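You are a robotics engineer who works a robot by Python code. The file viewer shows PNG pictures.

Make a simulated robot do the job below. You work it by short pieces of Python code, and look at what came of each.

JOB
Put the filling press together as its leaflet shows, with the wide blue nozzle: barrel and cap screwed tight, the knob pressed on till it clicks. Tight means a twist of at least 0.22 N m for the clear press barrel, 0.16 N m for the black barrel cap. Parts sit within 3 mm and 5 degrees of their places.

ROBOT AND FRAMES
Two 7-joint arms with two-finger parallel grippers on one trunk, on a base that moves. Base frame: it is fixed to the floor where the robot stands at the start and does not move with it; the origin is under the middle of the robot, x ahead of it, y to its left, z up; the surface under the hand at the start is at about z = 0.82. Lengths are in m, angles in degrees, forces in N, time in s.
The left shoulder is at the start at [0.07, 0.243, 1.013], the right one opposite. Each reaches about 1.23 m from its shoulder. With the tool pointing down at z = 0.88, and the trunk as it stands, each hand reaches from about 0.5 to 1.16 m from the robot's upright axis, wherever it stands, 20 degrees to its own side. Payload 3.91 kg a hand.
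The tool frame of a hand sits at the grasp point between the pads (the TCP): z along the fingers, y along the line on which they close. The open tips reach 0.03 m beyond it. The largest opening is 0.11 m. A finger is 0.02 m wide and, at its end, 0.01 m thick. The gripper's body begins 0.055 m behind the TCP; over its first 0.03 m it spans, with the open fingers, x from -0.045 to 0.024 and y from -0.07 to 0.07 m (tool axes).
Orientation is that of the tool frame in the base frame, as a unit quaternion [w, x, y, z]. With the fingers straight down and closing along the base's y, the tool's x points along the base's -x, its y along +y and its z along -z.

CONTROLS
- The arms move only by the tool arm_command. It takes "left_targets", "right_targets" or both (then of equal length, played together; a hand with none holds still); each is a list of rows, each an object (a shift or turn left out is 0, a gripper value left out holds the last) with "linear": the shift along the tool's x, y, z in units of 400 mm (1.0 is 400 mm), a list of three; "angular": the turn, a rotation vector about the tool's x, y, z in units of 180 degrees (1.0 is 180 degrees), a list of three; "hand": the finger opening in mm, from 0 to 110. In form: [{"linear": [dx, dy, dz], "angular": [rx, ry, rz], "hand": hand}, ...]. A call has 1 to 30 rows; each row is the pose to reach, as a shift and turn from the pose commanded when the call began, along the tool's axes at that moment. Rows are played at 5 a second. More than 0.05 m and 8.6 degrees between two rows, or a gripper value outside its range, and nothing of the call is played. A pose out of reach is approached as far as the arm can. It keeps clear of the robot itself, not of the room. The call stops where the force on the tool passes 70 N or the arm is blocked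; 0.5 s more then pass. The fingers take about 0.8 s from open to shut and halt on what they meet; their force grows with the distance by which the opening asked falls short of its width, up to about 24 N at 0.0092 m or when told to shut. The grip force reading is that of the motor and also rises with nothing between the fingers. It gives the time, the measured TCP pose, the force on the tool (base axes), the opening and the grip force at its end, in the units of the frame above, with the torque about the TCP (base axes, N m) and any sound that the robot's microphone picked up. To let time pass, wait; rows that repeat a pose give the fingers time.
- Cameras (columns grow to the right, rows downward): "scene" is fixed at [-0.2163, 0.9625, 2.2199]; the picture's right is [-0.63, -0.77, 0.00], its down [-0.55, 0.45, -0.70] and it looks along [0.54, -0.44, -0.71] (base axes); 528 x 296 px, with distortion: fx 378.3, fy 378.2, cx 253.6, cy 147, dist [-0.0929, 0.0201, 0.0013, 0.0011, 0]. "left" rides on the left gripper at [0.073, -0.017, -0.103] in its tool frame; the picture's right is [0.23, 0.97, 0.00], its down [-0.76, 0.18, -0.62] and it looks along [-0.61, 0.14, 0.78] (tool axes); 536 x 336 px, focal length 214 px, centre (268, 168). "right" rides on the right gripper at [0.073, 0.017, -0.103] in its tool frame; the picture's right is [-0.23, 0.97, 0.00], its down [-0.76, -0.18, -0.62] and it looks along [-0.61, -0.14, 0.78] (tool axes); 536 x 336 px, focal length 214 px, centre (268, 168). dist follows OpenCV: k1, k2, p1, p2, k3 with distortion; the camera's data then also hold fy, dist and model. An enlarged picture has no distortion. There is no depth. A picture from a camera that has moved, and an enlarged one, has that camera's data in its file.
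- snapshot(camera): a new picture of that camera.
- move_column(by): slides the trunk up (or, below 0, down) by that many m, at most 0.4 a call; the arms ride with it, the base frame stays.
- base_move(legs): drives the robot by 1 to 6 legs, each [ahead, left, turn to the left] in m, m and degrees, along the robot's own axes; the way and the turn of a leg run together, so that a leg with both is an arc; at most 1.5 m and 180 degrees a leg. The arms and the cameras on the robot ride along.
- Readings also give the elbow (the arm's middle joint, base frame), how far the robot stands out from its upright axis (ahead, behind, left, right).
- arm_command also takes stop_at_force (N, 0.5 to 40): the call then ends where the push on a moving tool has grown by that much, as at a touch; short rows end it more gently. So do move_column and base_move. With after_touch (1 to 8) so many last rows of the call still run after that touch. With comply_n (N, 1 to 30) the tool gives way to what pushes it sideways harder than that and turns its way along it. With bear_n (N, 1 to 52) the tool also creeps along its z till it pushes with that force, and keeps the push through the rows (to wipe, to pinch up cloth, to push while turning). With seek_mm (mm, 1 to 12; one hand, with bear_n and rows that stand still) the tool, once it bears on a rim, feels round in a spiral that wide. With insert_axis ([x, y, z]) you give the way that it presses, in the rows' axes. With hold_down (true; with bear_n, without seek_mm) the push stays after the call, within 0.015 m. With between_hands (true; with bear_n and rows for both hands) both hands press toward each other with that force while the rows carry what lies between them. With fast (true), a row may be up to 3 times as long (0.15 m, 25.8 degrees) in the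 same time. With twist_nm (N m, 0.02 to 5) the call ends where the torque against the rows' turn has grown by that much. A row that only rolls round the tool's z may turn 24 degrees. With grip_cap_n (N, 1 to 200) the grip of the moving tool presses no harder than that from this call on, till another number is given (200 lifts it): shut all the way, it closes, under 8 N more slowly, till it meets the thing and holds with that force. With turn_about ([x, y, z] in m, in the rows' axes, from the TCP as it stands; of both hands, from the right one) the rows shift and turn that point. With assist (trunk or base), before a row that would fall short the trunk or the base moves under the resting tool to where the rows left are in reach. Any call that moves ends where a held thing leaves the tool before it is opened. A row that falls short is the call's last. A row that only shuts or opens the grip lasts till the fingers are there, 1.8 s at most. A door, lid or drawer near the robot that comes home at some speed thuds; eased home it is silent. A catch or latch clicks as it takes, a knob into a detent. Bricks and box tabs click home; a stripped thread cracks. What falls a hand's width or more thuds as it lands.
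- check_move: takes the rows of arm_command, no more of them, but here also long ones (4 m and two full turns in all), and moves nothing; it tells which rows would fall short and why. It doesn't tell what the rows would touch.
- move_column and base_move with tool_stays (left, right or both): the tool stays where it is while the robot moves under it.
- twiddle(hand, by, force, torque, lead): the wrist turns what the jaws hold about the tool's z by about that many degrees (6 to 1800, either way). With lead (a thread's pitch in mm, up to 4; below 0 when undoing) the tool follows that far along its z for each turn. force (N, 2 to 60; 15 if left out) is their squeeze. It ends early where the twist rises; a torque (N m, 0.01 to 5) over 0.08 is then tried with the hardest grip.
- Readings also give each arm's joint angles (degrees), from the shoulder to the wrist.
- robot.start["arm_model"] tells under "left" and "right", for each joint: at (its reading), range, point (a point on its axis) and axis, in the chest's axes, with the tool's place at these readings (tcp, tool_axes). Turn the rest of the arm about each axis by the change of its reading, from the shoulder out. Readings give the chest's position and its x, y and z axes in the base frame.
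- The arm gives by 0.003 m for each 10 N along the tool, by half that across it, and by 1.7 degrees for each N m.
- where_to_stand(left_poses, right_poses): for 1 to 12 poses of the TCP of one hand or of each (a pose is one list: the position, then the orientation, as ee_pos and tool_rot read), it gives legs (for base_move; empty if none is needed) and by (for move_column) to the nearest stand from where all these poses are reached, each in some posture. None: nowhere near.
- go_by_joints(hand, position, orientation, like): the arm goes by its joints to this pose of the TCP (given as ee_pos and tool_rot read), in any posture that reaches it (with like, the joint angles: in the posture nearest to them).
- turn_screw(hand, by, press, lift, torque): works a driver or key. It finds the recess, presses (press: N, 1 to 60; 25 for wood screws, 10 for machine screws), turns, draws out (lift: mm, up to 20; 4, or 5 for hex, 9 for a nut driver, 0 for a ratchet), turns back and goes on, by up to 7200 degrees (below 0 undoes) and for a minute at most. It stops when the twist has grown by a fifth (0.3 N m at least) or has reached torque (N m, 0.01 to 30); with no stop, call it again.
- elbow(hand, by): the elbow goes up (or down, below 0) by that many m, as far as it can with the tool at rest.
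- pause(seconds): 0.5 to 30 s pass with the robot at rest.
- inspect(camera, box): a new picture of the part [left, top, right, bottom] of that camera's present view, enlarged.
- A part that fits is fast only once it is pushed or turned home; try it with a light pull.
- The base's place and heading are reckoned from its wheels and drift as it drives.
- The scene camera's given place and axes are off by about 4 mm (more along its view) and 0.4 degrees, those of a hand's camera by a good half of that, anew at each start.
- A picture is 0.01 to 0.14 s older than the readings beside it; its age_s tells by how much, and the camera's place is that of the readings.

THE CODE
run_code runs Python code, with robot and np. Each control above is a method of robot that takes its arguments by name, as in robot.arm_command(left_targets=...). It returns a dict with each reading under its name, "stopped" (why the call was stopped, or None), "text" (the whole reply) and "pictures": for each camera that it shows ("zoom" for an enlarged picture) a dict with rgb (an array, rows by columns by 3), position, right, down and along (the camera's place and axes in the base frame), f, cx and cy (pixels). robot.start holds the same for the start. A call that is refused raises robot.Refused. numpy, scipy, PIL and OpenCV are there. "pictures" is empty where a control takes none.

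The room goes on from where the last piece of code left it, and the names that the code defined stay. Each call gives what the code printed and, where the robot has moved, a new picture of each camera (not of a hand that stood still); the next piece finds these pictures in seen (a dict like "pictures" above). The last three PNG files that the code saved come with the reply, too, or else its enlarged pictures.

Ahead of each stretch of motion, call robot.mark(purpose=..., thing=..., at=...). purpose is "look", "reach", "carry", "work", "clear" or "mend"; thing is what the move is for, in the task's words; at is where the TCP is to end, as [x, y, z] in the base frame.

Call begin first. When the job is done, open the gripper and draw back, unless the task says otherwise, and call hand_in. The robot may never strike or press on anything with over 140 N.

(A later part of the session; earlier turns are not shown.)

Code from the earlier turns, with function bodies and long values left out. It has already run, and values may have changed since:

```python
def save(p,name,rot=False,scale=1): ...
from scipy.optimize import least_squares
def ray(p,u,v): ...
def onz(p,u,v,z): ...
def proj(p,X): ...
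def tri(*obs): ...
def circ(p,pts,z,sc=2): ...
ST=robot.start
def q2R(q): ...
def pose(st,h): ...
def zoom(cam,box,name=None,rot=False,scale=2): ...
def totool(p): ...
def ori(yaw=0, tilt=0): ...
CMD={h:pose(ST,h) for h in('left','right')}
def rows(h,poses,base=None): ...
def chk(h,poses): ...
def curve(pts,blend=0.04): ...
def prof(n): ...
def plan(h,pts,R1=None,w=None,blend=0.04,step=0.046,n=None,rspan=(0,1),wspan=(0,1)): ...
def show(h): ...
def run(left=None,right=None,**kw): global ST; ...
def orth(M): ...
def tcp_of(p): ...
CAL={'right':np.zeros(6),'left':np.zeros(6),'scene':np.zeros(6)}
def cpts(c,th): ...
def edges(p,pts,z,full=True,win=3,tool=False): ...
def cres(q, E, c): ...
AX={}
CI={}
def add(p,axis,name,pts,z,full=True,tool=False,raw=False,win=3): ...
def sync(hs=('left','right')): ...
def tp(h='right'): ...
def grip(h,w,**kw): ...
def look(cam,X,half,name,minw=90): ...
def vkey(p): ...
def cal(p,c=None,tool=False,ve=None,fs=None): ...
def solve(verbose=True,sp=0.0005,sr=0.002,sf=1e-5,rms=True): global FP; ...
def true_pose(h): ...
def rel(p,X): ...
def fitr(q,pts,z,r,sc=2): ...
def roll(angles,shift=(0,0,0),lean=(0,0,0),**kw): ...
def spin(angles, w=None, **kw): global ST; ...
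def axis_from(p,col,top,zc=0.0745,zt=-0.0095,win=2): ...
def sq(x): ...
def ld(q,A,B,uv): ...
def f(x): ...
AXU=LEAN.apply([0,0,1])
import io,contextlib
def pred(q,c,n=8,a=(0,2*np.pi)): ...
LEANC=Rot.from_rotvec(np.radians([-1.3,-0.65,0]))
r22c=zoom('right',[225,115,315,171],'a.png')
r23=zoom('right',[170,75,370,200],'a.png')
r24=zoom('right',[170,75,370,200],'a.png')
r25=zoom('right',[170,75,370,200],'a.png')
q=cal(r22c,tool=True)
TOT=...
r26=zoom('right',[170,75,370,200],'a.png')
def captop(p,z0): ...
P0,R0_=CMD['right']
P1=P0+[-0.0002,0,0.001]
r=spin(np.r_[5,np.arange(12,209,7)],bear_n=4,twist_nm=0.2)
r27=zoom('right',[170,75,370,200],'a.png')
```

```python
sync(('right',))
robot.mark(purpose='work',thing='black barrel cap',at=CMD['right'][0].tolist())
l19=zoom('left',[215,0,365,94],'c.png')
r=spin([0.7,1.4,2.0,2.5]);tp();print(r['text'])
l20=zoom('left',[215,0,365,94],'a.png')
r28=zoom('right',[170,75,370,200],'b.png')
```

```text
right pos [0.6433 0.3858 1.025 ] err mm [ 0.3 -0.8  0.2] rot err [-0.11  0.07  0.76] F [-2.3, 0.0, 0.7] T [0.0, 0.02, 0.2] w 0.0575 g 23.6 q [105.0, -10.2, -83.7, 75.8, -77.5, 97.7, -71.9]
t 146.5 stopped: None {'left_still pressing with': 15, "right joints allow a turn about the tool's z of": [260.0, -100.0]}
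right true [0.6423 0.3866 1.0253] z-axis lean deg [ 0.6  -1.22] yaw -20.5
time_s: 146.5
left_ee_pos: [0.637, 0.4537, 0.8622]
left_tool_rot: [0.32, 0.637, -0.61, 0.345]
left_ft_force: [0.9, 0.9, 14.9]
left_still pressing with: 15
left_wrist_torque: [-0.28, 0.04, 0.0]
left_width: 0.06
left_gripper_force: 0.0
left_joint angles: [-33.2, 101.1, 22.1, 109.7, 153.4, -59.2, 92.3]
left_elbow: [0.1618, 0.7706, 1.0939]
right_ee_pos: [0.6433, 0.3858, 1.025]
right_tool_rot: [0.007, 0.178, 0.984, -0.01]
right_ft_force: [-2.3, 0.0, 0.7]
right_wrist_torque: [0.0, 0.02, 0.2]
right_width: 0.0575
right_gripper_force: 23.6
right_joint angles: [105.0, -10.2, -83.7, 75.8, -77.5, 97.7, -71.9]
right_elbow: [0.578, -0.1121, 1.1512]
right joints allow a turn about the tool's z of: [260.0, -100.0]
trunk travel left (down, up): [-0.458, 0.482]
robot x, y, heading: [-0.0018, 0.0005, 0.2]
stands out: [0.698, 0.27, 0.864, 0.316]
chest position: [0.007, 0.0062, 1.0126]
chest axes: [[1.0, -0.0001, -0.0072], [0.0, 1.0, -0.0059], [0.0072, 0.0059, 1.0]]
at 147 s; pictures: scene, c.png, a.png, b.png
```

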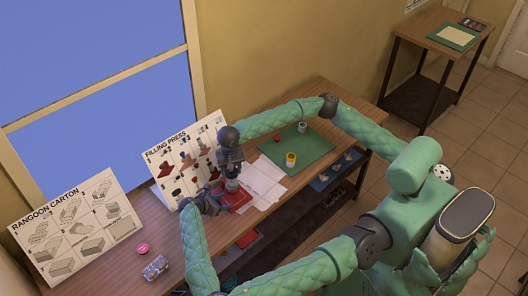

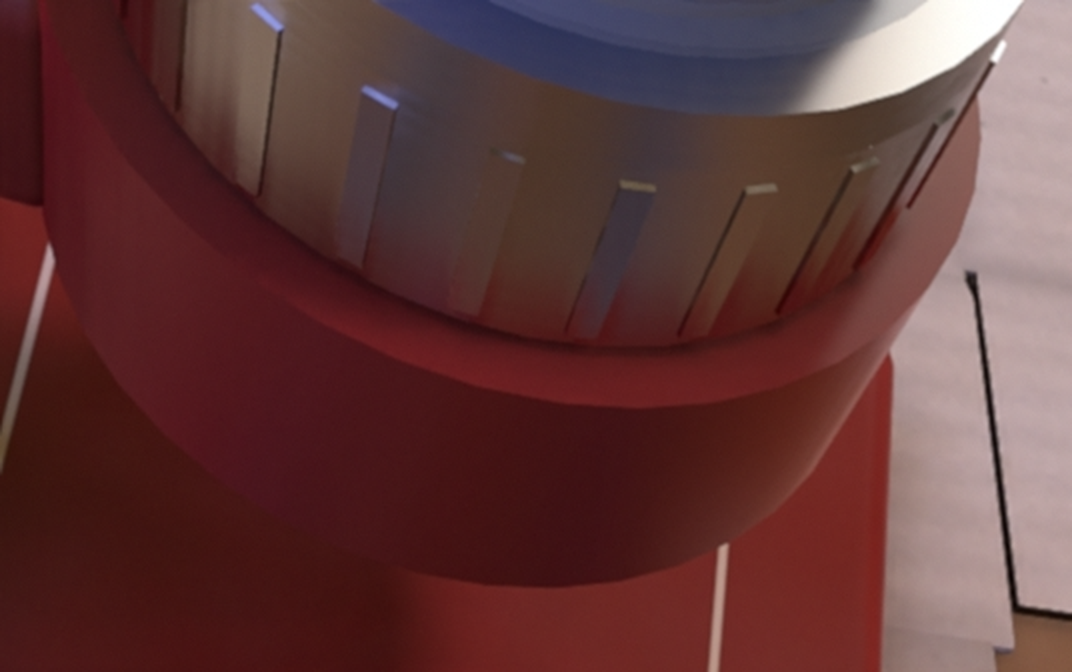

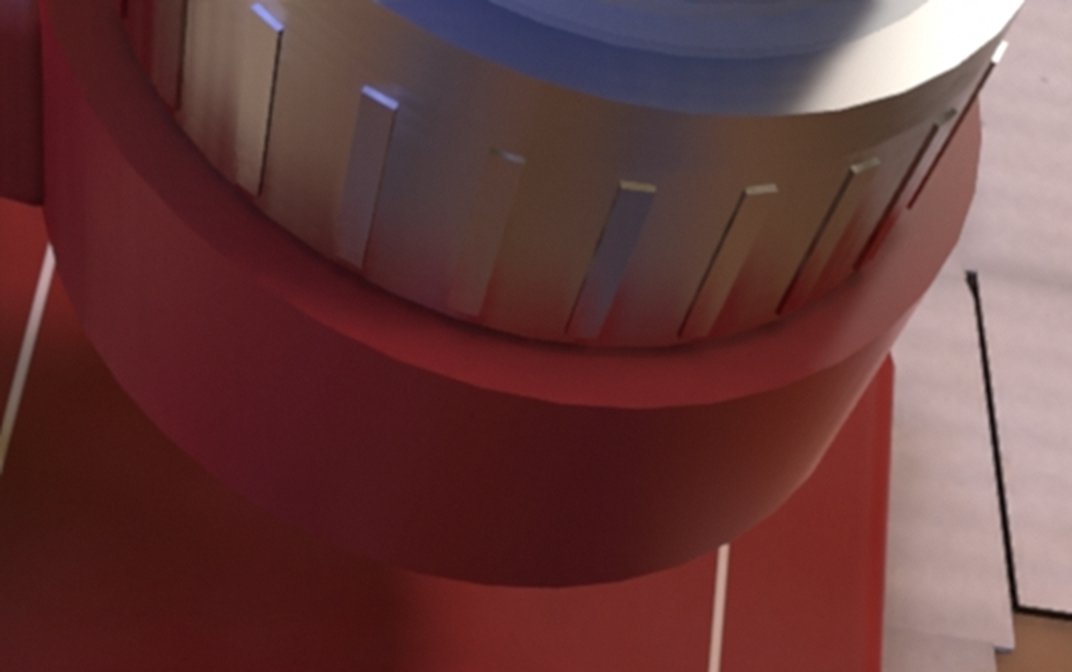

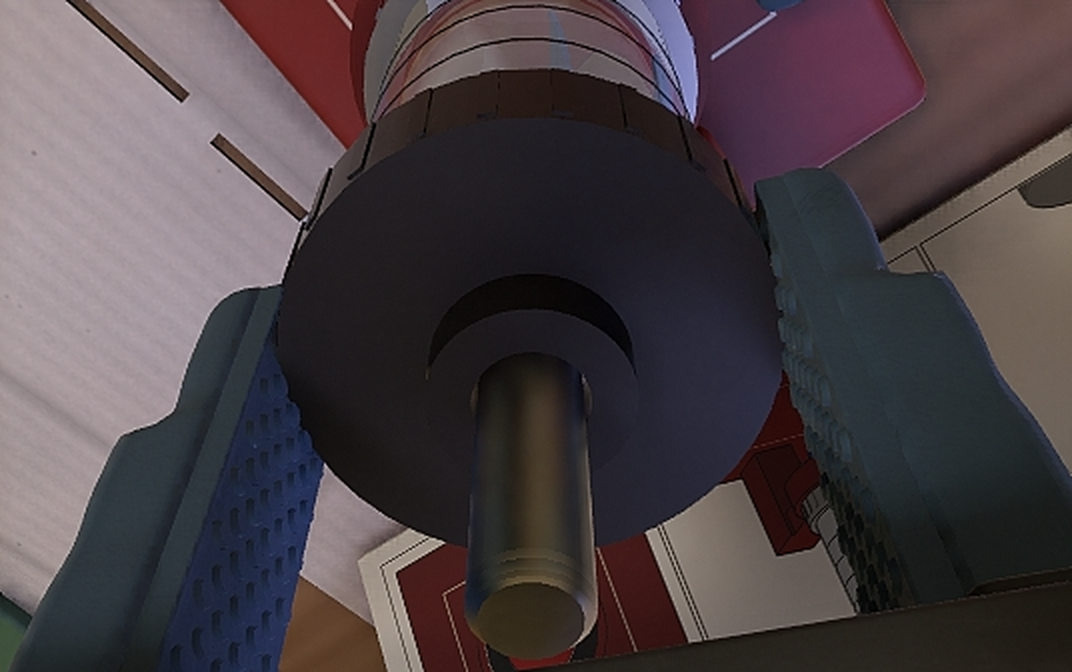

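```python
r=spin([1.2,2.5,3.8,5.0]);tp();print([l for l in r['text'].split('\n') if 'torque' in l or 'sound' in l or 'hear' in l])
l21=zoom('left',[215,0,365,94],'a.png')
```

```text
right pos [0.6433 0.3857 1.0249] err mm [ 0.3 -0.9  0.1] rot err [-0.05 -0.01  0.84] F [-1.3, -0.1, -0.1] T [-0.03, 0.03, 0.24] w 0.0575 g 24.1 q [105.2, -10.2, -83.9, 75.9, -77.2, 97.5, -67.0]
t 147.6 stopped: None {'left_still pressing with': 15, "right joints allow a turn about the tool's z of": [250.0, -100.0]}
right true [0.6426 0.386  1.0244] z-axis lean deg [ 0.63 -1.18] yaw -25.4
['left_wrist_torque: [-0.25, 0.02, 0.02]', 'right_wrist_torque: [-0.03, 0.03, 0.24]']
at 148 s; pictures: scene, right, a.png
```

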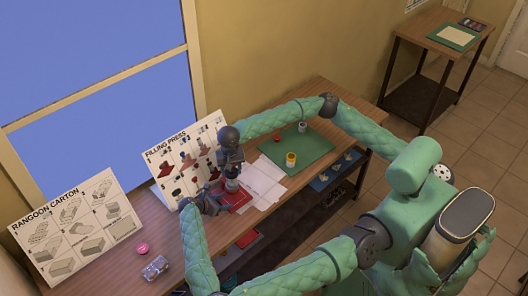

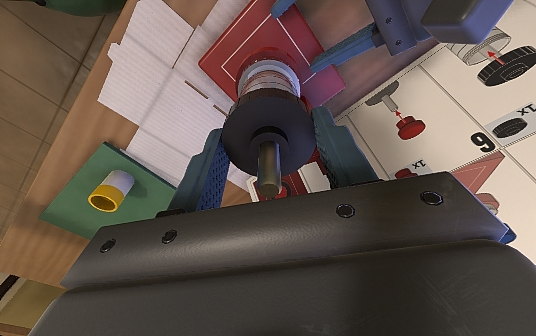

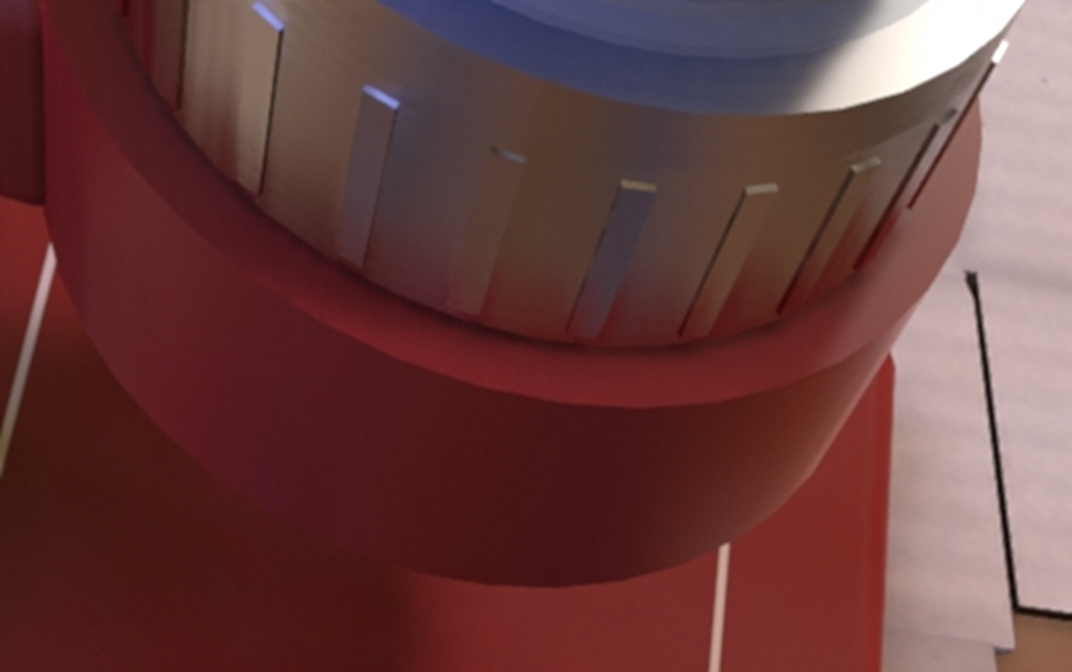

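```python
r=spin([1.5,3.5,5.5,7.5,9.5,11]);tp();print([l for l in r['text'].split('\n') if 'torque' in l or 'sound' in l or 'hear' in l])
l22=zoom('left',[215,0,365,94],'a.png')
```

```text
right pos [0.6431 0.3854 1.0248] err mm [ 0.1 -1.2  0. ] rot err [0.11 0.04 0.91] F [1.9, 1.4, -0.2] T [0.02, -0.07, 0.38] w 0.0575 g 23.7 q [105.7, -10.1, -84.5, 75.9, -76.6, 96.9, -56.1]
t 149.1 stopped: None {'left_still pressing with': 15, "right joints allow a turn about the tool's z of": [240.0, -110.0]}
right true [0.6425 0.3857 1.0247] z-axis lean deg [ 0.6  -1.02] yaw -36.4
['left_wrist_torque: [-0.32, 0.03, -0.02]', 'right_wrist_torque: [0.02, -0.07, 0.38]']
at 149 s; pictures: scene, right, a.png
```

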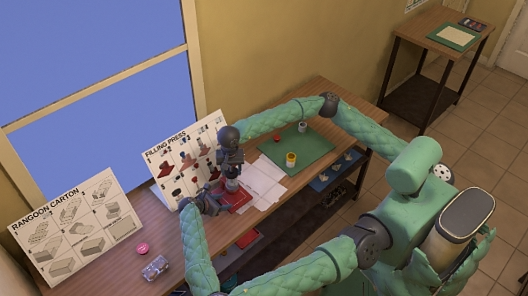

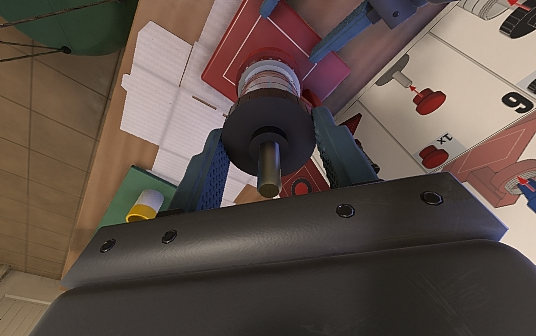

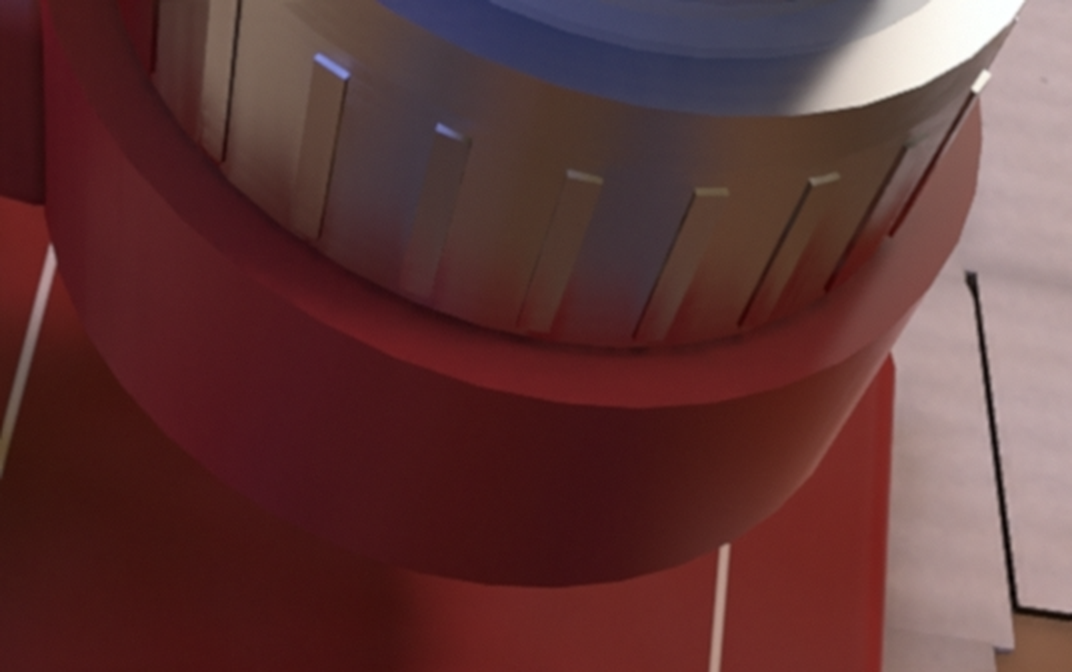

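```python
robot.mark(purpose='clear',thing='black barrel cap',at=CMD['right'][0].tolist())
grip('right',72);tp()
r29=zoom('right',[225,150,315,206],'b.png')
r29b=zoom('right',[170,75,370,200],None);CAPT=captop(r29b,0.014)
P0,R0_=CMD['right']
B=[0.7905,-0.0065,0.915]
robot.mark(purpose='reach',thing='red knob',at=[0.790,-0.007,0.875])
pr=plan('right',[P0+AXU*0.125,[B[0],B[1],1.03],B],ori(0),w=58,blend=[0.055,0.07],rspan=(0.12,0.85),wspan=(0.2,0.8));print(len(pr))
r=run(right=pr)
P,R=tp()
r30=look('right',[[0.79,-0.0073,0.86],[0.79,-0.0073,0.83]],0.022,'a.png')
s20=look('scene',[[0.645,0.384,0.93],[0.645,0.384,1.10]],0.04,'c.png')
```

```text
right pos [0.6423 0.3849 1.0251] err mm [-0.7 -1.7  0.3] rot err [0.04 0.18 0.29] F [-0.2, 0.0, 0.2] T [-0.03, -0.02, -0.01] w 0.0723 g 0.1 q [105.7, -10.1, -84.5, 75.9, -76.5, 97.0, -55.6]
t 150.3 stopped: None {'left_mean force': [-0.1, 0.08, 15.16], 'left_still pressing with': 15, 'right_mean force': [0.02, 0.21, -0.35], "right joints allow a turn about the tool's z of": [240.0, -110.0]}
right true [0.6423 0.3848 1.0252] z-axis lean deg [ 0.45 -1.15] yaw -37.0
cap tool [0.0007 0.0011 0.0148] 0.45 base [0.6425 0.3859 1.0104]
17
right pos [ 0.7906 -0.007   0.916 ] err mm [ 0.1 -0.5  1. ] rot err [ 0.11 -0.   -0.11] F [-0.3, 0.1, -0.3] T [0.0, 0.05, 0.01] w 0.0571 g 0.1 q [96.2, 27.4, -87.9, 95.3, -84.3, 93.9, -111.6]
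t 154.6 stopped: None {'left_still pressing with': 15, "right joints allow a turn about the tool's z of": [310.0, -60.0]}
right true [ 0.7908 -0.0064  0.9156] z-axis lean deg [0.02 0.15] yaw -0.1
at 155 s; pictures: scene, right, b.png, a.png, c.png
```

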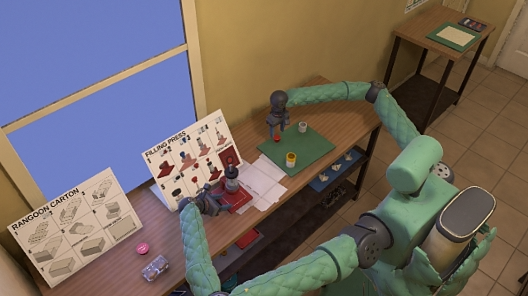

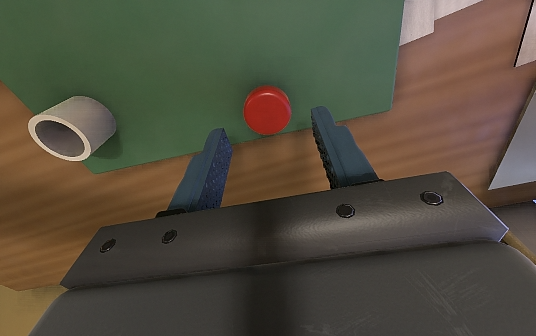

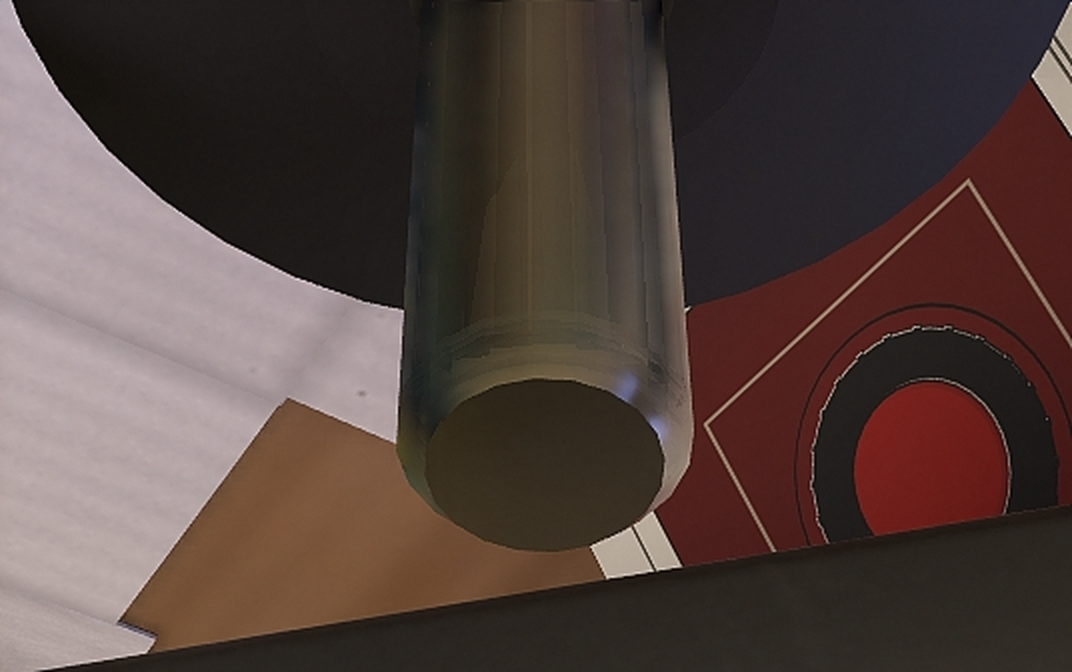

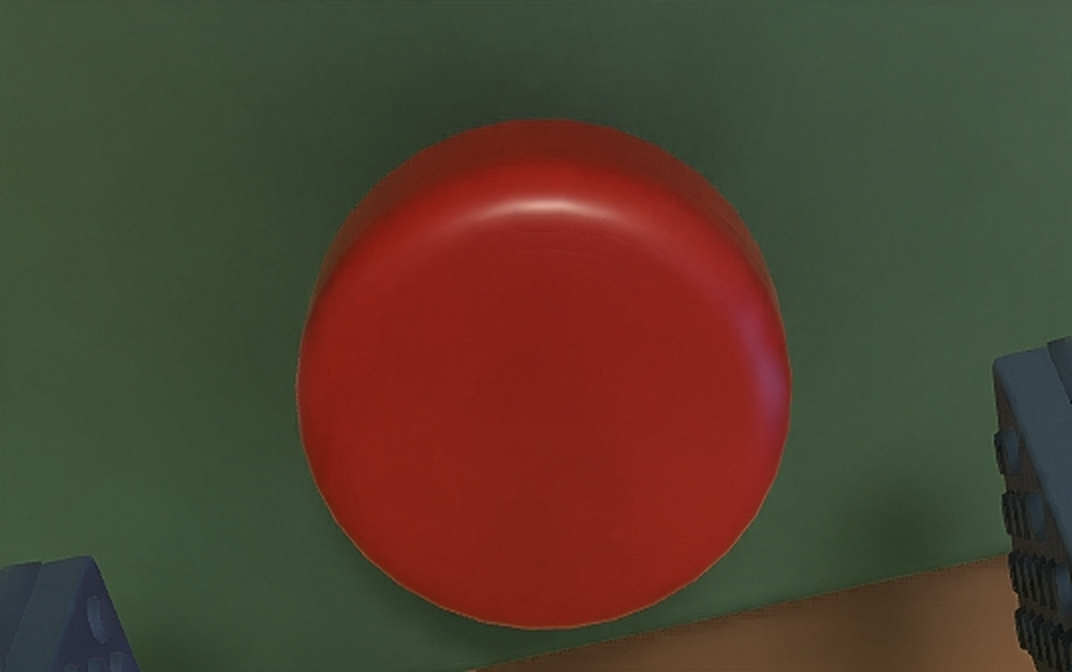

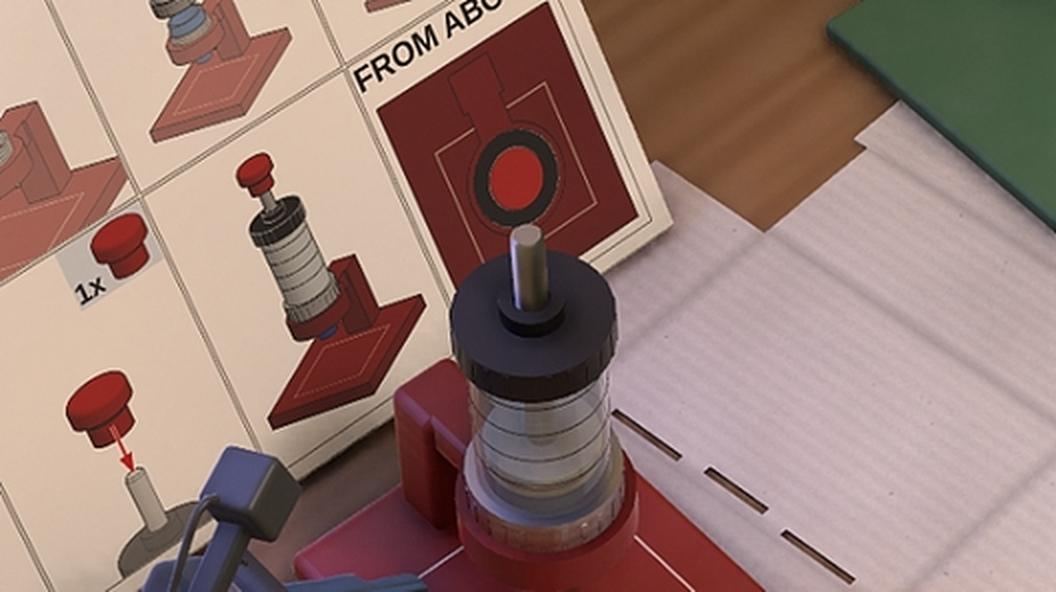

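```python
tip=[(426,465),(461,404),(545,379),(630,404),(665,465),(630,526),(545,551),(461,526)]
x,e=fitr(cal(r29,tool=True),tip,-0.028,0.0048);Pc,Rc=tcp_of(r29);print('tip',x,e,Pc+Rc@x)
add(r30,'knob','top',[(303,445),(335,520),(400,585),(470,619),(545,629),(620,619),(690,583),(755,515),(784,445)],0.8576,False,win=3)
add(r30,'knob','low',[(350,215),(400,168),(470,131),(545,119),(620,131),(690,168),(738,215)],0.8474,False,win=3)
with contextlib.redirect_stdout(io.StringIO()): solve((),rms=False)
Pn=rel(r30,[0,0,0]);G=np.r_[AX['knob'],0.872];print(Pn,G,[CI[('knob',k)] for k in('top','low','base')],CAL['right'])
assert np.linalg.norm((G-Pn)[:2])<0.004
robot.mark(purpose='reach',thing='red knob',at=G.tolist())
r=run(right=plan('right',[CMD['right'][0]+G-Pn+[-0.0005,0,0]],w=52,step=0.018))
P,R=tp()
def knobfit(p,zl):
    q=cal(p,tool=True);dz=CI[('knob','top')][0]-CI[('knob','low')][0];rt=CI[('knob','top')][1];rl=CI[('knob','low')][1];x=np.array([0,0,zl])
    for win in(9,2):
        El=edges(p,pred(q,np.r_[x,rl],6,(0.23-1.0,0.23+1.4)),x[2],False,win,True);Et=edges(p,pred(q,np.r_[x[:2],x[2]-dz,rt],6,(3.37-1.1,3.37+1.54)),x[2]-dz,False,win,True)
        s=least_squares(lambda x:np.r_[cres(q,El,np.r_[x,rl]),cres(q,Et,np.r_[x[:2],x[2]-dz,rt]),(x[2]-zl)/0.0002],x,x_scale=0.001,loss='soft_l1');x=s.x
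    print('knob low edge in tool',x,np.sqrt(np.mean(s.fun**2)).round(2),len(El),len(Et));return x
r31=zoom('right',[200,95,340,183],'a.png')
x=knobfit(r31,P[2]-CI[('knob','low')][0])
```

```text
tip [ 0.0004  0.001  -0.0277] 0.1 [0.6423 0.3864 1.053 ]
knob top 40 [ 0.7907 -0.0069  0.8576  0.0188] rms 0.29
knob low 40 [ 0.7909 -0.0069  0.8474  0.0191] rms 0.25
[ 0.7905 -0.0059  0.9147] [ 0.79  -0.007  0.872] [array([0.8577, 0.0186]), array([0.8476, 0.0189]), array([0.8311, 0.0126])] [-0.0024 -0.0009  0.0014  0.0035 -0.0003 -0.0005]
right pos [ 0.7907 -0.0089  0.8731] err mm [ 1.2 -1.3  0.8] rot err [-0.    0.11  0.11] F [0.7, -1.0, -1.2] T [0.0, -0.02, 0.01] w 0.0516 g 0.0 q [93.8, 27.8, -89.1, 96.1, -86.6, 92.0, -111.7]
t 156.7 stopped: None {'left_still pressing with': 15, "right joints allow a turn about the tool's z of": [280.0, -60.0]}
right true [ 0.7897 -0.0086  0.8729] z-axis lean deg [-0.08  0.01] yaw 0.2
knob low edge in tool [-0.0002  0.0016  0.0252] 0.67 35 40
at 157 s; pictures: scene, right, a.png
```

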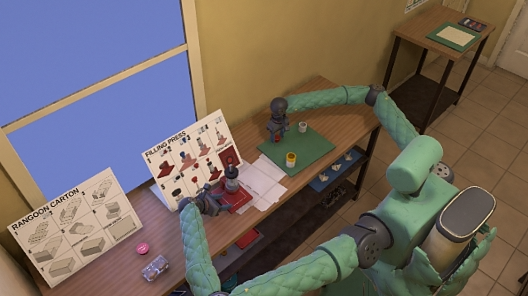

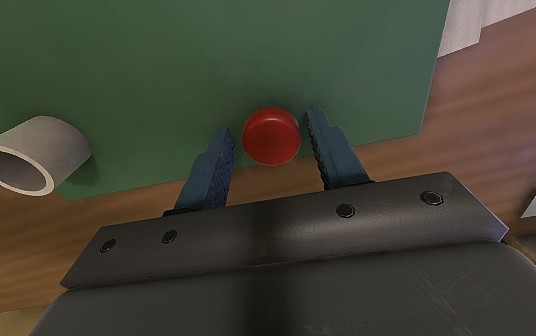

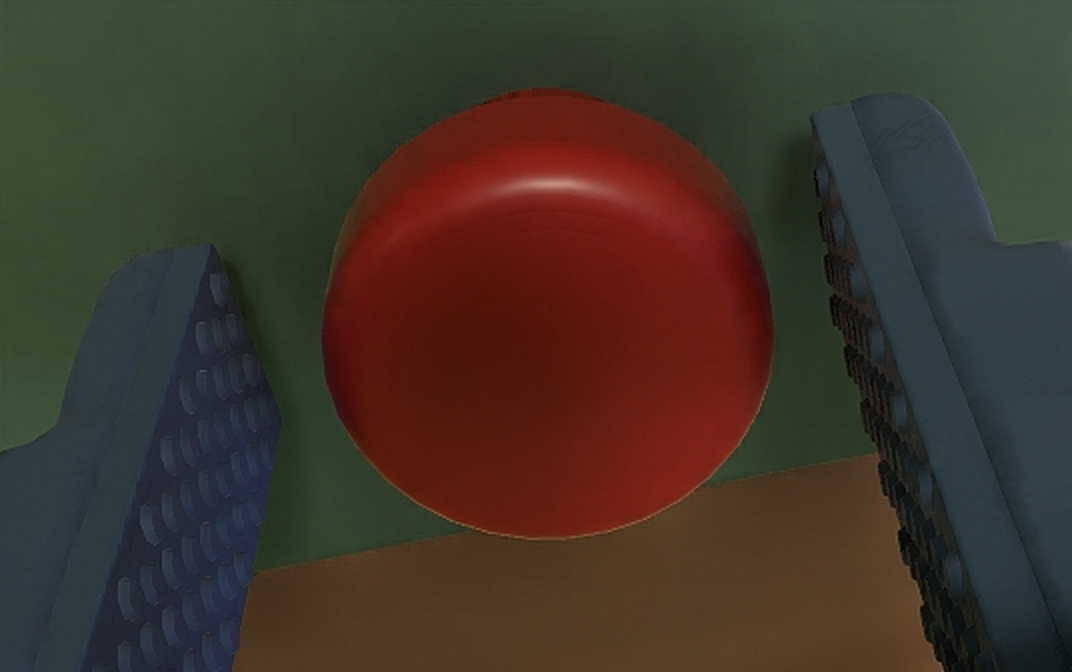

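```python
P0,R0_=CMD['right'];P1=P0+R0_.apply([-0.0002,0.0014,0])
r=run(right=[(P1,R0_,47),(P1,R0_,0)])
tp()
assert 0.034<ST['right_width']<0.040 and ST['right_gripper_force']>18
TIP=np.array([0.6422,0.3864,1.0529])
T=TIP+AXU*0.0465+[0.0,0.0008,0]
robot.mark(purpose='carry',thing='red knob',at=(TIP+AXU*0.042).tolist())
pr=plan('right',[[P1[0],P1[1],1.02],[0.675,0.27,1.135],[T[0],T[1],1.135],T],LEANC*ori(0),blend=[0.08,0.05,0.034],step=0.04,rspan=(0.25,0.9));print(len(pr))
r=run(right=pr)
P,R=tp()
r32=zoom('right',[180,55,360,172],'a.png')
xk=knobfit(r32,0.0252)
s21=look('scene',[[0.645,0.384,0.93],[0.645,0.384,1.10]],0.04,'b.png')
```

```text
right pos [ 0.7917 -0.0062  0.8721] err mm [ 2.  -0.  -0.2] rot err [-0.    0.11  0.11] F [-0.3, 0.1, 0.1] T [-0.01, 0.03, 0.0] w 0.0364 g 24.4 q [93.7, 27.6, -89.1, 95.9, -86.7, 92.0, -111.7]
t 157.9 stopped: None {'left_still pressing with': 15, "right joints allow a turn about the tool's z of": [280.0, -60.0]}
right true [ 0.791  -0.0062  0.8724] z-axis lean deg [-0.06  0.02] yaw 0.2
18
right pos [0.6422 0.3867 1.0996] err mm [ 0.5 -1.3  0.2] rot err [0.38 0.08 0.12] F [0.1, 0.0, 0.7] T [0.02, -0.02, -0.01] w 0.0364 g 23.8 q [112.7, -10.7, -84.7, 71.7, -70.0, 98.0, -95.3]
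t 161.9 stopped: None {'left_still pressing with': 15, "right joints allow a turn about the tool's z of": [250.0, -70.0]}
right true [0.6423 0.3868 1.0996] z-axis lean deg [ 0.61 -0.92] yaw 0.1
knob low edge in tool [-0.0001  0.0002  0.0248] 0.62 34 39
at 162 s; pictures: scene, right, a.png, b.png
```

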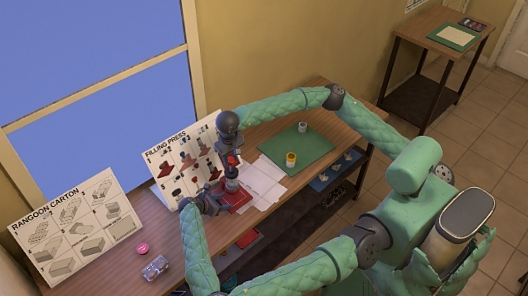

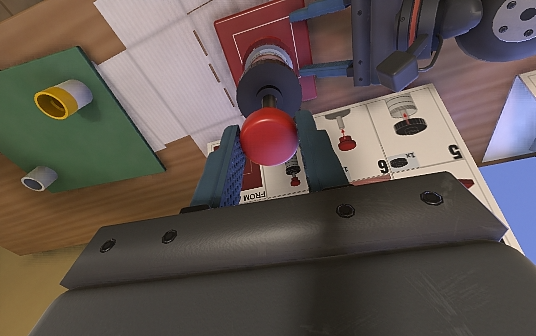

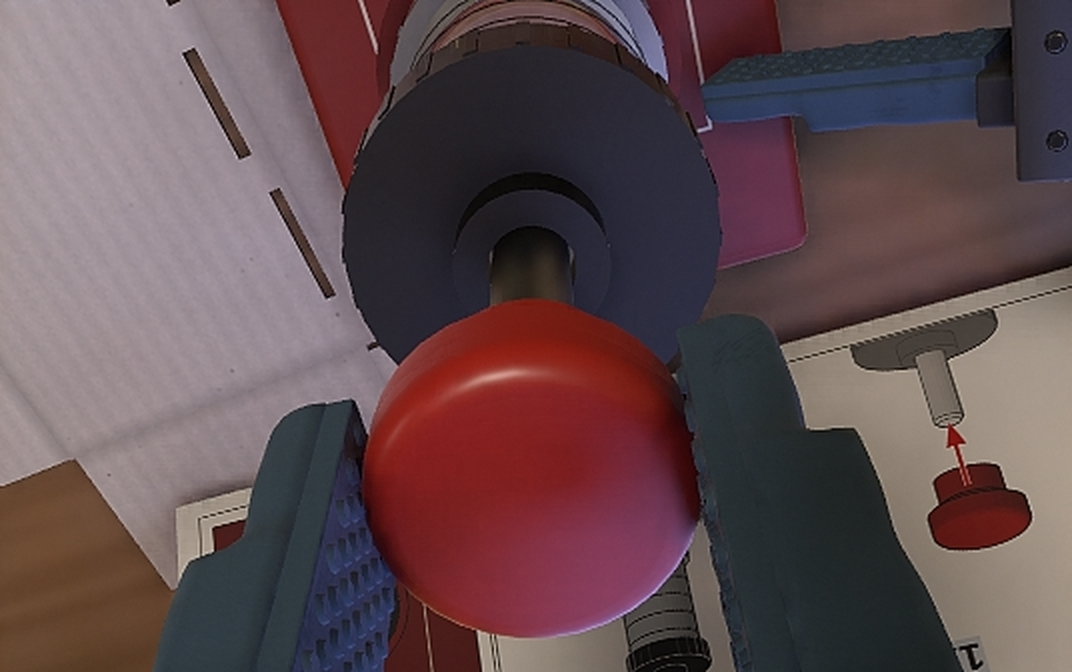

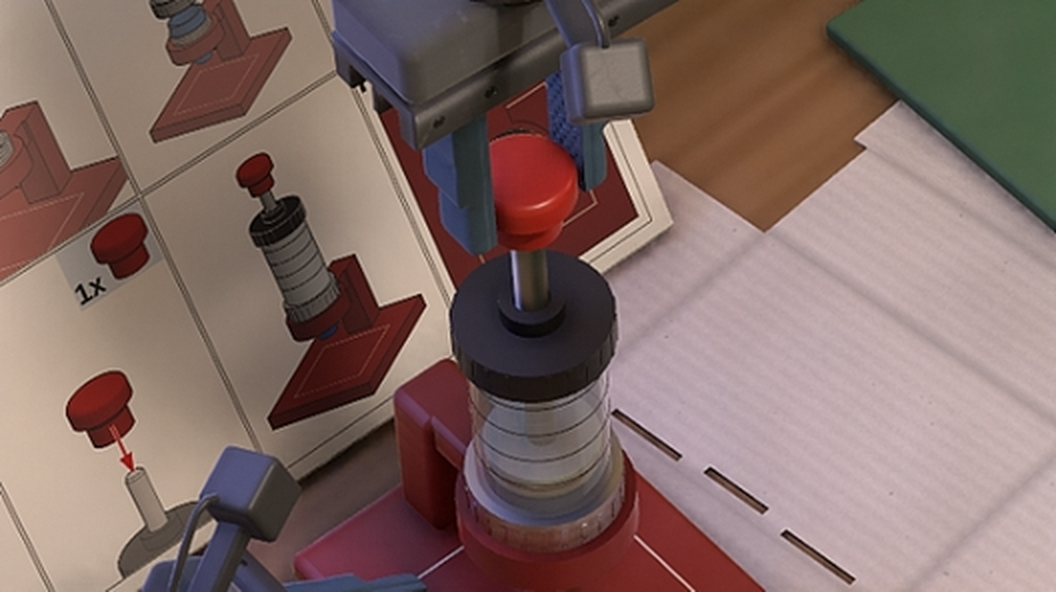

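```python
q=cal(r32,tool=True);zc=(P-np.array([0.6427,0.386,1.0107]))@AXU
E=edges(r32,[(385,350),(350,285),(343,225),(365,140),(430,74),(531,45),(630,74),(697,140),(720,225),(710,290)],zc,False,2,True)
c=circ(q,E,zc,1);print(c,fitr(q,E,zc,0.0296,1))
dt=np.r_[c[:2]+[-0.0002,0]-xk[:2],0];print(dt);assert np.linalg.norm(dt)<0.002
P0,R1=CMD['right'];offz=P[2]-P0[2];d=R1.apply(dt)
robot.mark(purpose='work',thing='red knob',at=(TIP+AXU*0.027).tolist())
zs=np.arange(0.002,0.0241,0.002)
r=run(right=[(P0+d-AXU*z,R1,None) for z in zs],stop_at_force=8)
P,R=tp();print('knob bottom below rod tip by',TIP[2]-(P[2]-0.0413));print(r['text'])
if r['stopped']: CMD['right']=(P0+d-AXU*(P0[2]+offz-P[2]),R1)
r33=zoom('right',[180,55,360,172],'a.png');knobfit(r33,0.0248)
s22=look('scene',[[0.645,0.384,0.93],[0.645,0.384,1.10]],0.04,'b.png')
```

```text
[0.0007 0.0004 0.0889 0.0297] (array([0.0009, 0.0005, 0.088 ]), 0.77)
[0.0005 0.0002 0.    ]
right pos [0.6428 0.3873 1.0824] err mm [ 1.4 -0.5  7. ] rot err [0.27 0.19 0.11] F [-0.4, -0.3, 2.3] T [-0.05, 0.01, -0.03] w 0.0364 g 24.1 q [111.7, -10.6, -85.4, 72.7, -70.7, 97.2, -94.9]
t 164.8 stopped: stopped in row 12 (right hand): the force on the tool changed by as much as was asked; the commanded pose now lies on the row's line, as far along as the tool got {'left_still pressing with': 15, "right joints allow a turn about the tool's z of": [250.0, -70.0], 'heard': 'snap', 'stopped in row 12 (right hand)': "the force on the tool changed by as much as was asked; the commanded pose now lies on the row's line, as far along as the tool got"}
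right true [0.6421 0.3875 1.0817] z-axis lean deg [ 0.47 -1.05] yaw 0.1
knob bottom below rod tip by 0.01247854718192598
time_s: 164.8
left_ee_pos: [0.637, 0.4537, 0.8622]
left_tool_rot: [0.321, 0.637, -0.611, 0.344]
left_ft_force: [0.0, 0.1, 15.9]
left_still pressing with: 15
left_wrist_torque: [-0.25, 0.03, -0.01]
left_width: 0.06
left_gripper_force: 0.1
left_joint angles: [-33.3, 101.1, 22.2, 109.7, 153.5, -59.3, 92.2]
left_elbow: [0.1613, 0.7728, 1.0905]
right_ee_pos: [0.6428, 0.3873, 1.0824]
right_tool_rot: [0.004, -0.001, 1.0, -0.009]
right_ft_force: [-0.4, -0.3, 2.3]
right_wrist_torque: [-0.05, 0.01, -0.03]
right_width: 0.0364
right_gripper_force: 24.1
right_joint angles: [111.7, -10.6, -85.4, 72.7, -70.7, 97.2, -94.9]
right_elbow: [0.5586, -0.1068, 1.2107]
right joints allow a turn about the tool's z of: [250.0, -70.0]
trunk travel left (down, up): [-0.458, 0.482]
robot x, y, heading: [-0.0018, 0.0005, 0.2]
stands out: [0.691, 0.27, 0.864, 0.317]
chest position: [0.0069, 0.0053, 1.012]
chest axes: [[1.0, 0.0, -0.0069], [0.0, 1.0, -0.0057], [0.0069, 0.0057, 1.0]]
heard: snap
stopped in row 12 (right hand): the force on the tool changed by as much as was asked; the commanded pose now lies on the row's line, as far along as the tool got
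knob low edge in tool [0.     0.0002 0.0247] 0.65 36 39
at 165 s; pictures: scene, right, a.png, b.png
```

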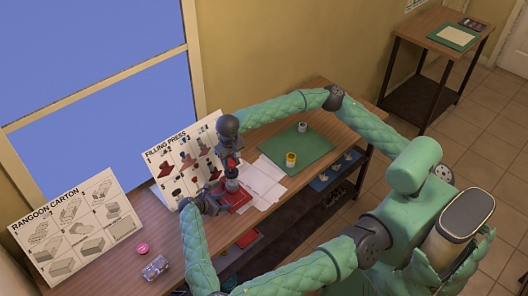

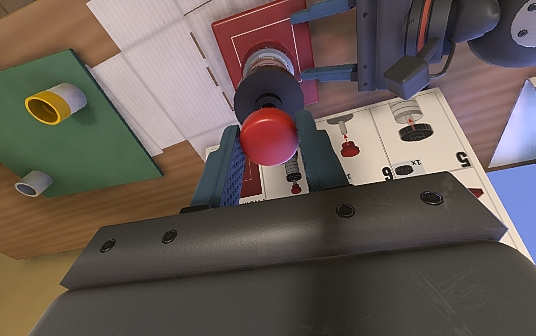

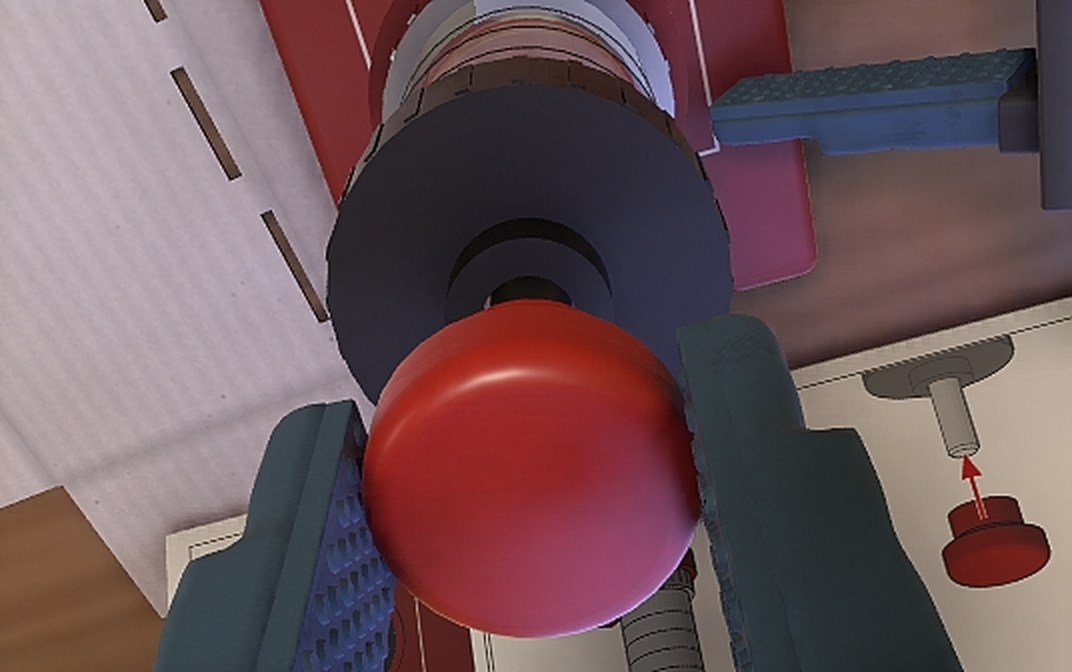

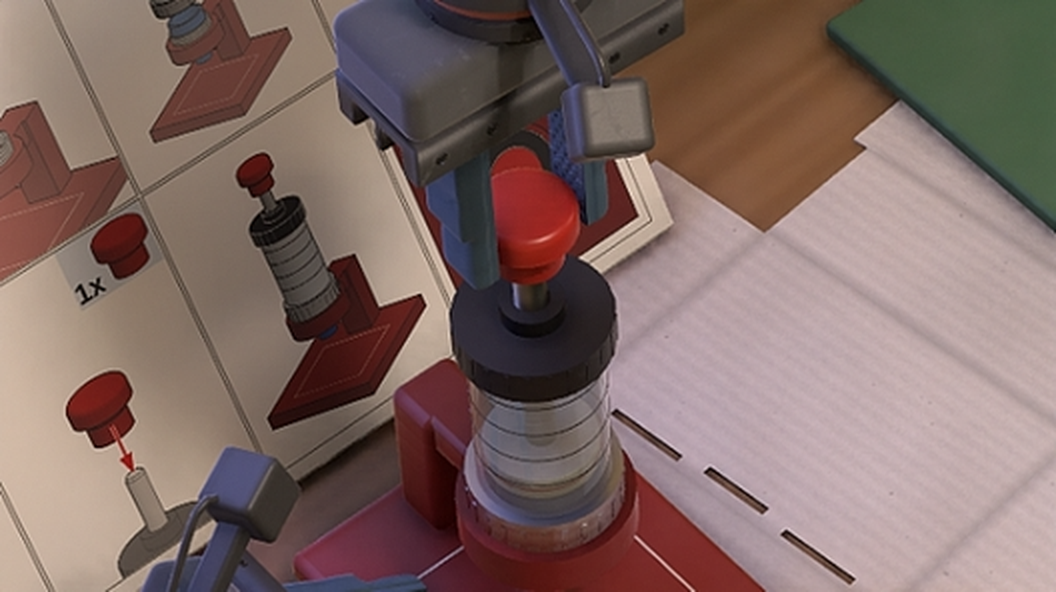

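```python
robot.mark(purpose='work',thing='red knob',at=(P+AXU*0.006).tolist())
P0,R1=CMD['right']
r=run(right=[(P0+AXU*z,R1,None) for z in (0.002,0.0045,0.007)],stop_at_force=6)
P2,R=tp()
r34=zoom('right',[180,55,360,172],'a.png')
s23=look('scene',[[0.645,0.384,0.93],[0.645,0.384,1.10]],0.04,None)
a=np.hstack([s22['rgb'][70:290,200:340],s23['rgb'][70:290,200:340]]);save(a,'b.png',scale=4)
```

```text
right pos [0.641  0.3872 1.0897] err mm [-0.3 -0.8  1.2] rot err [0.27 0.08 0.12] F [0.0, -0.5, -0.7] T [-0.15, -0.01, 0.03] w 0.0364 g 23.9 q [112.1, -10.7, -85.1, 72.3, -70.5, 97.7, -95.0]
t 165.9 stopped: None {'left_still pressing with': 15, "right joints allow a turn about the tool's z of": [250.0, -70.0]}
right true [0.6414 0.3874 1.0893] z-axis lean deg [ 0.56 -1.08] yaw 0.1
at 166 s; pictures: scene, right, a.png, b.png
```

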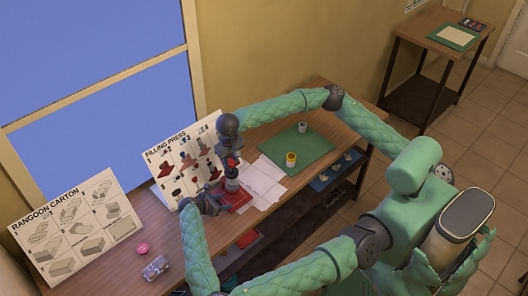

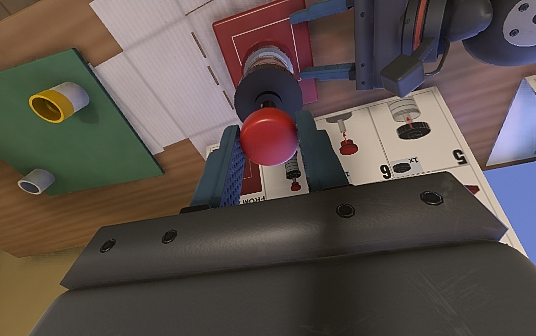

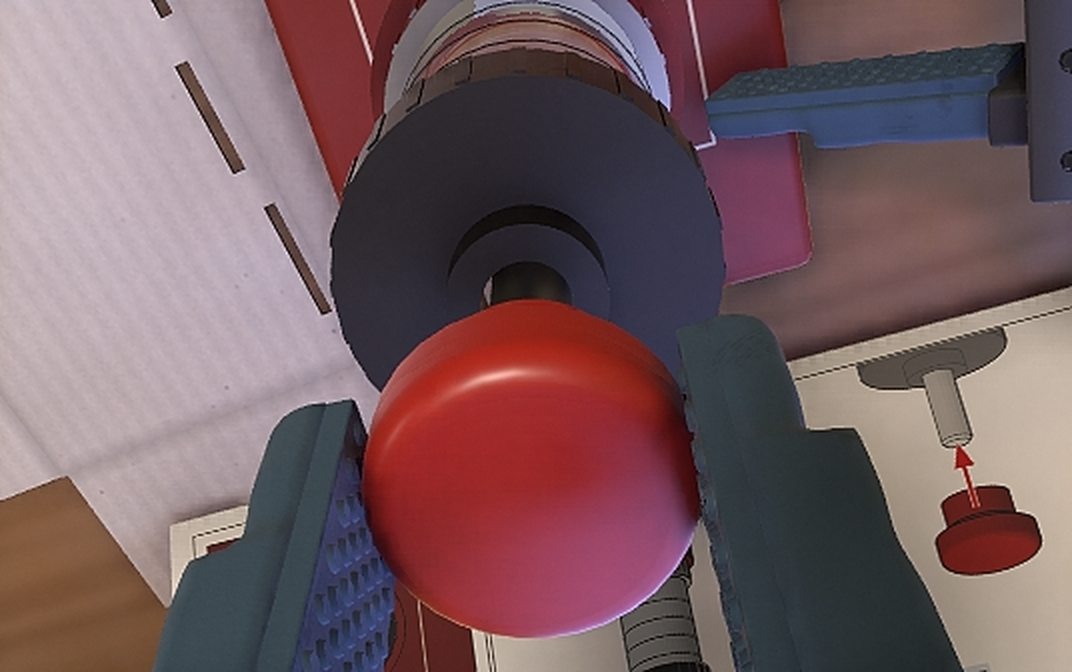

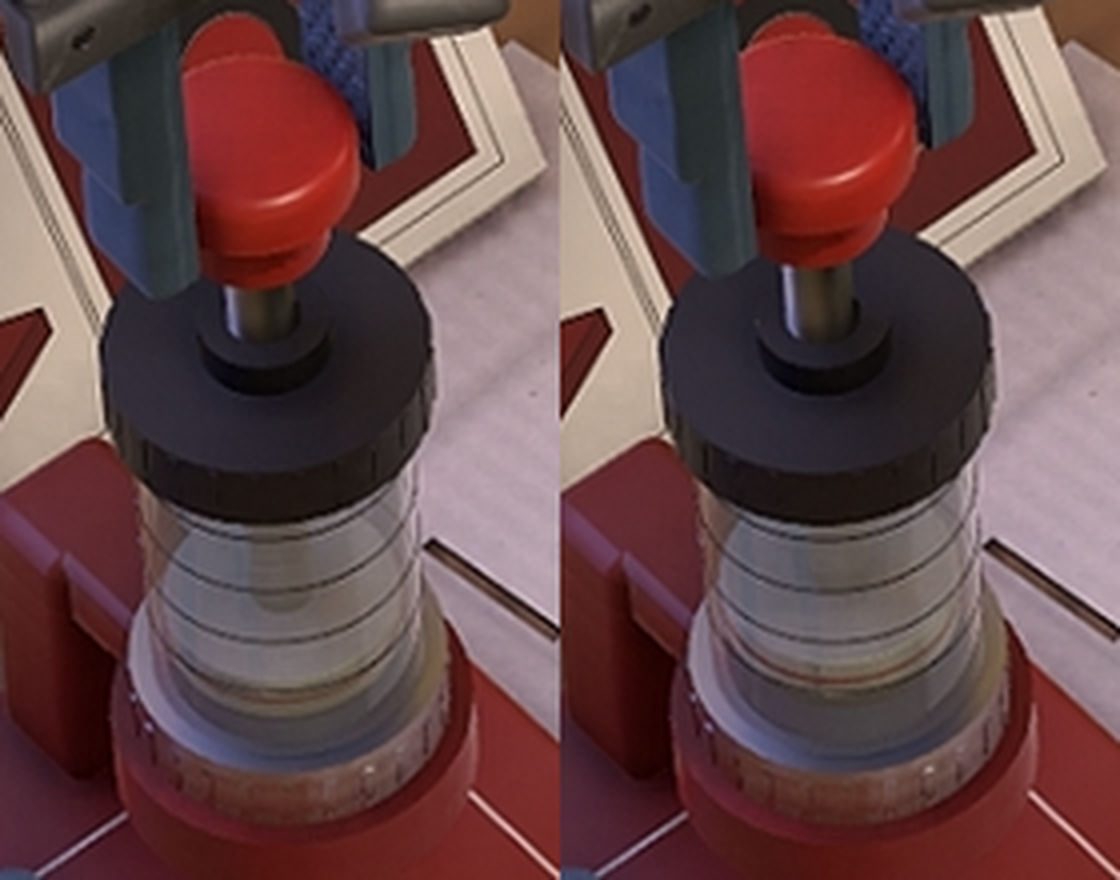

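```python
robot.mark(purpose='work',thing='red knob',at=P.tolist())
P0,R1=CMD['right'];offz=P2[2]-P0[2];d=np.array([0.0002,-0.0005,0])
r=run(right=[(P0+d-AXU*z,R1,None) for z in (0.003,0.006,0.008,0.010,0.012,0.014,0.015)],stop_at_force=15)
P3,R=tp()
if r['stopped']: CMD['right']=(P0+d-AXU*(P0[2]+offz-P3[2]),R1)
s24=look('scene',[[0.645,0.384,0.93],[0.645,0.384,1.10]],0.04,None)
a=np.hstack([s_['rgb'][70:290,200:340] for s_ in(s20,s22,s24)]);save(a,'b.png',scale=3)
```

```text
right pos [0.6426 0.3876 1.0816] err mm [1.  0.3 8. ] rot err [0.27 0.08 0.12] F [0.3, -0.9, 3.3] T [-0.02, 0.0, 0.01] w 0.0364 g 24.4 q [111.6, -10.5, -85.3, 72.8, -70.8, 97.2, -94.8]
t 167.9 stopped: stopped in row 7 (right hand): the force on the tool changed by as much as was asked; the commanded pose now lies on the row's line, as far along as the tool got {'left_still pressing with': 15, "right joints allow a turn about the tool's z of": [250.0, -70.0], 'stopped in row 7 (right hand)': "the force on the tool changed by as much as was asked; the commanded pose now lies on the row's line, as far along as the tool got"}
right true [0.6416 0.3878 1.0813] z-axis lean deg [ 0.58 -0.97] yaw 0.1
at 168 s; pictures: scene, right, b.png
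```

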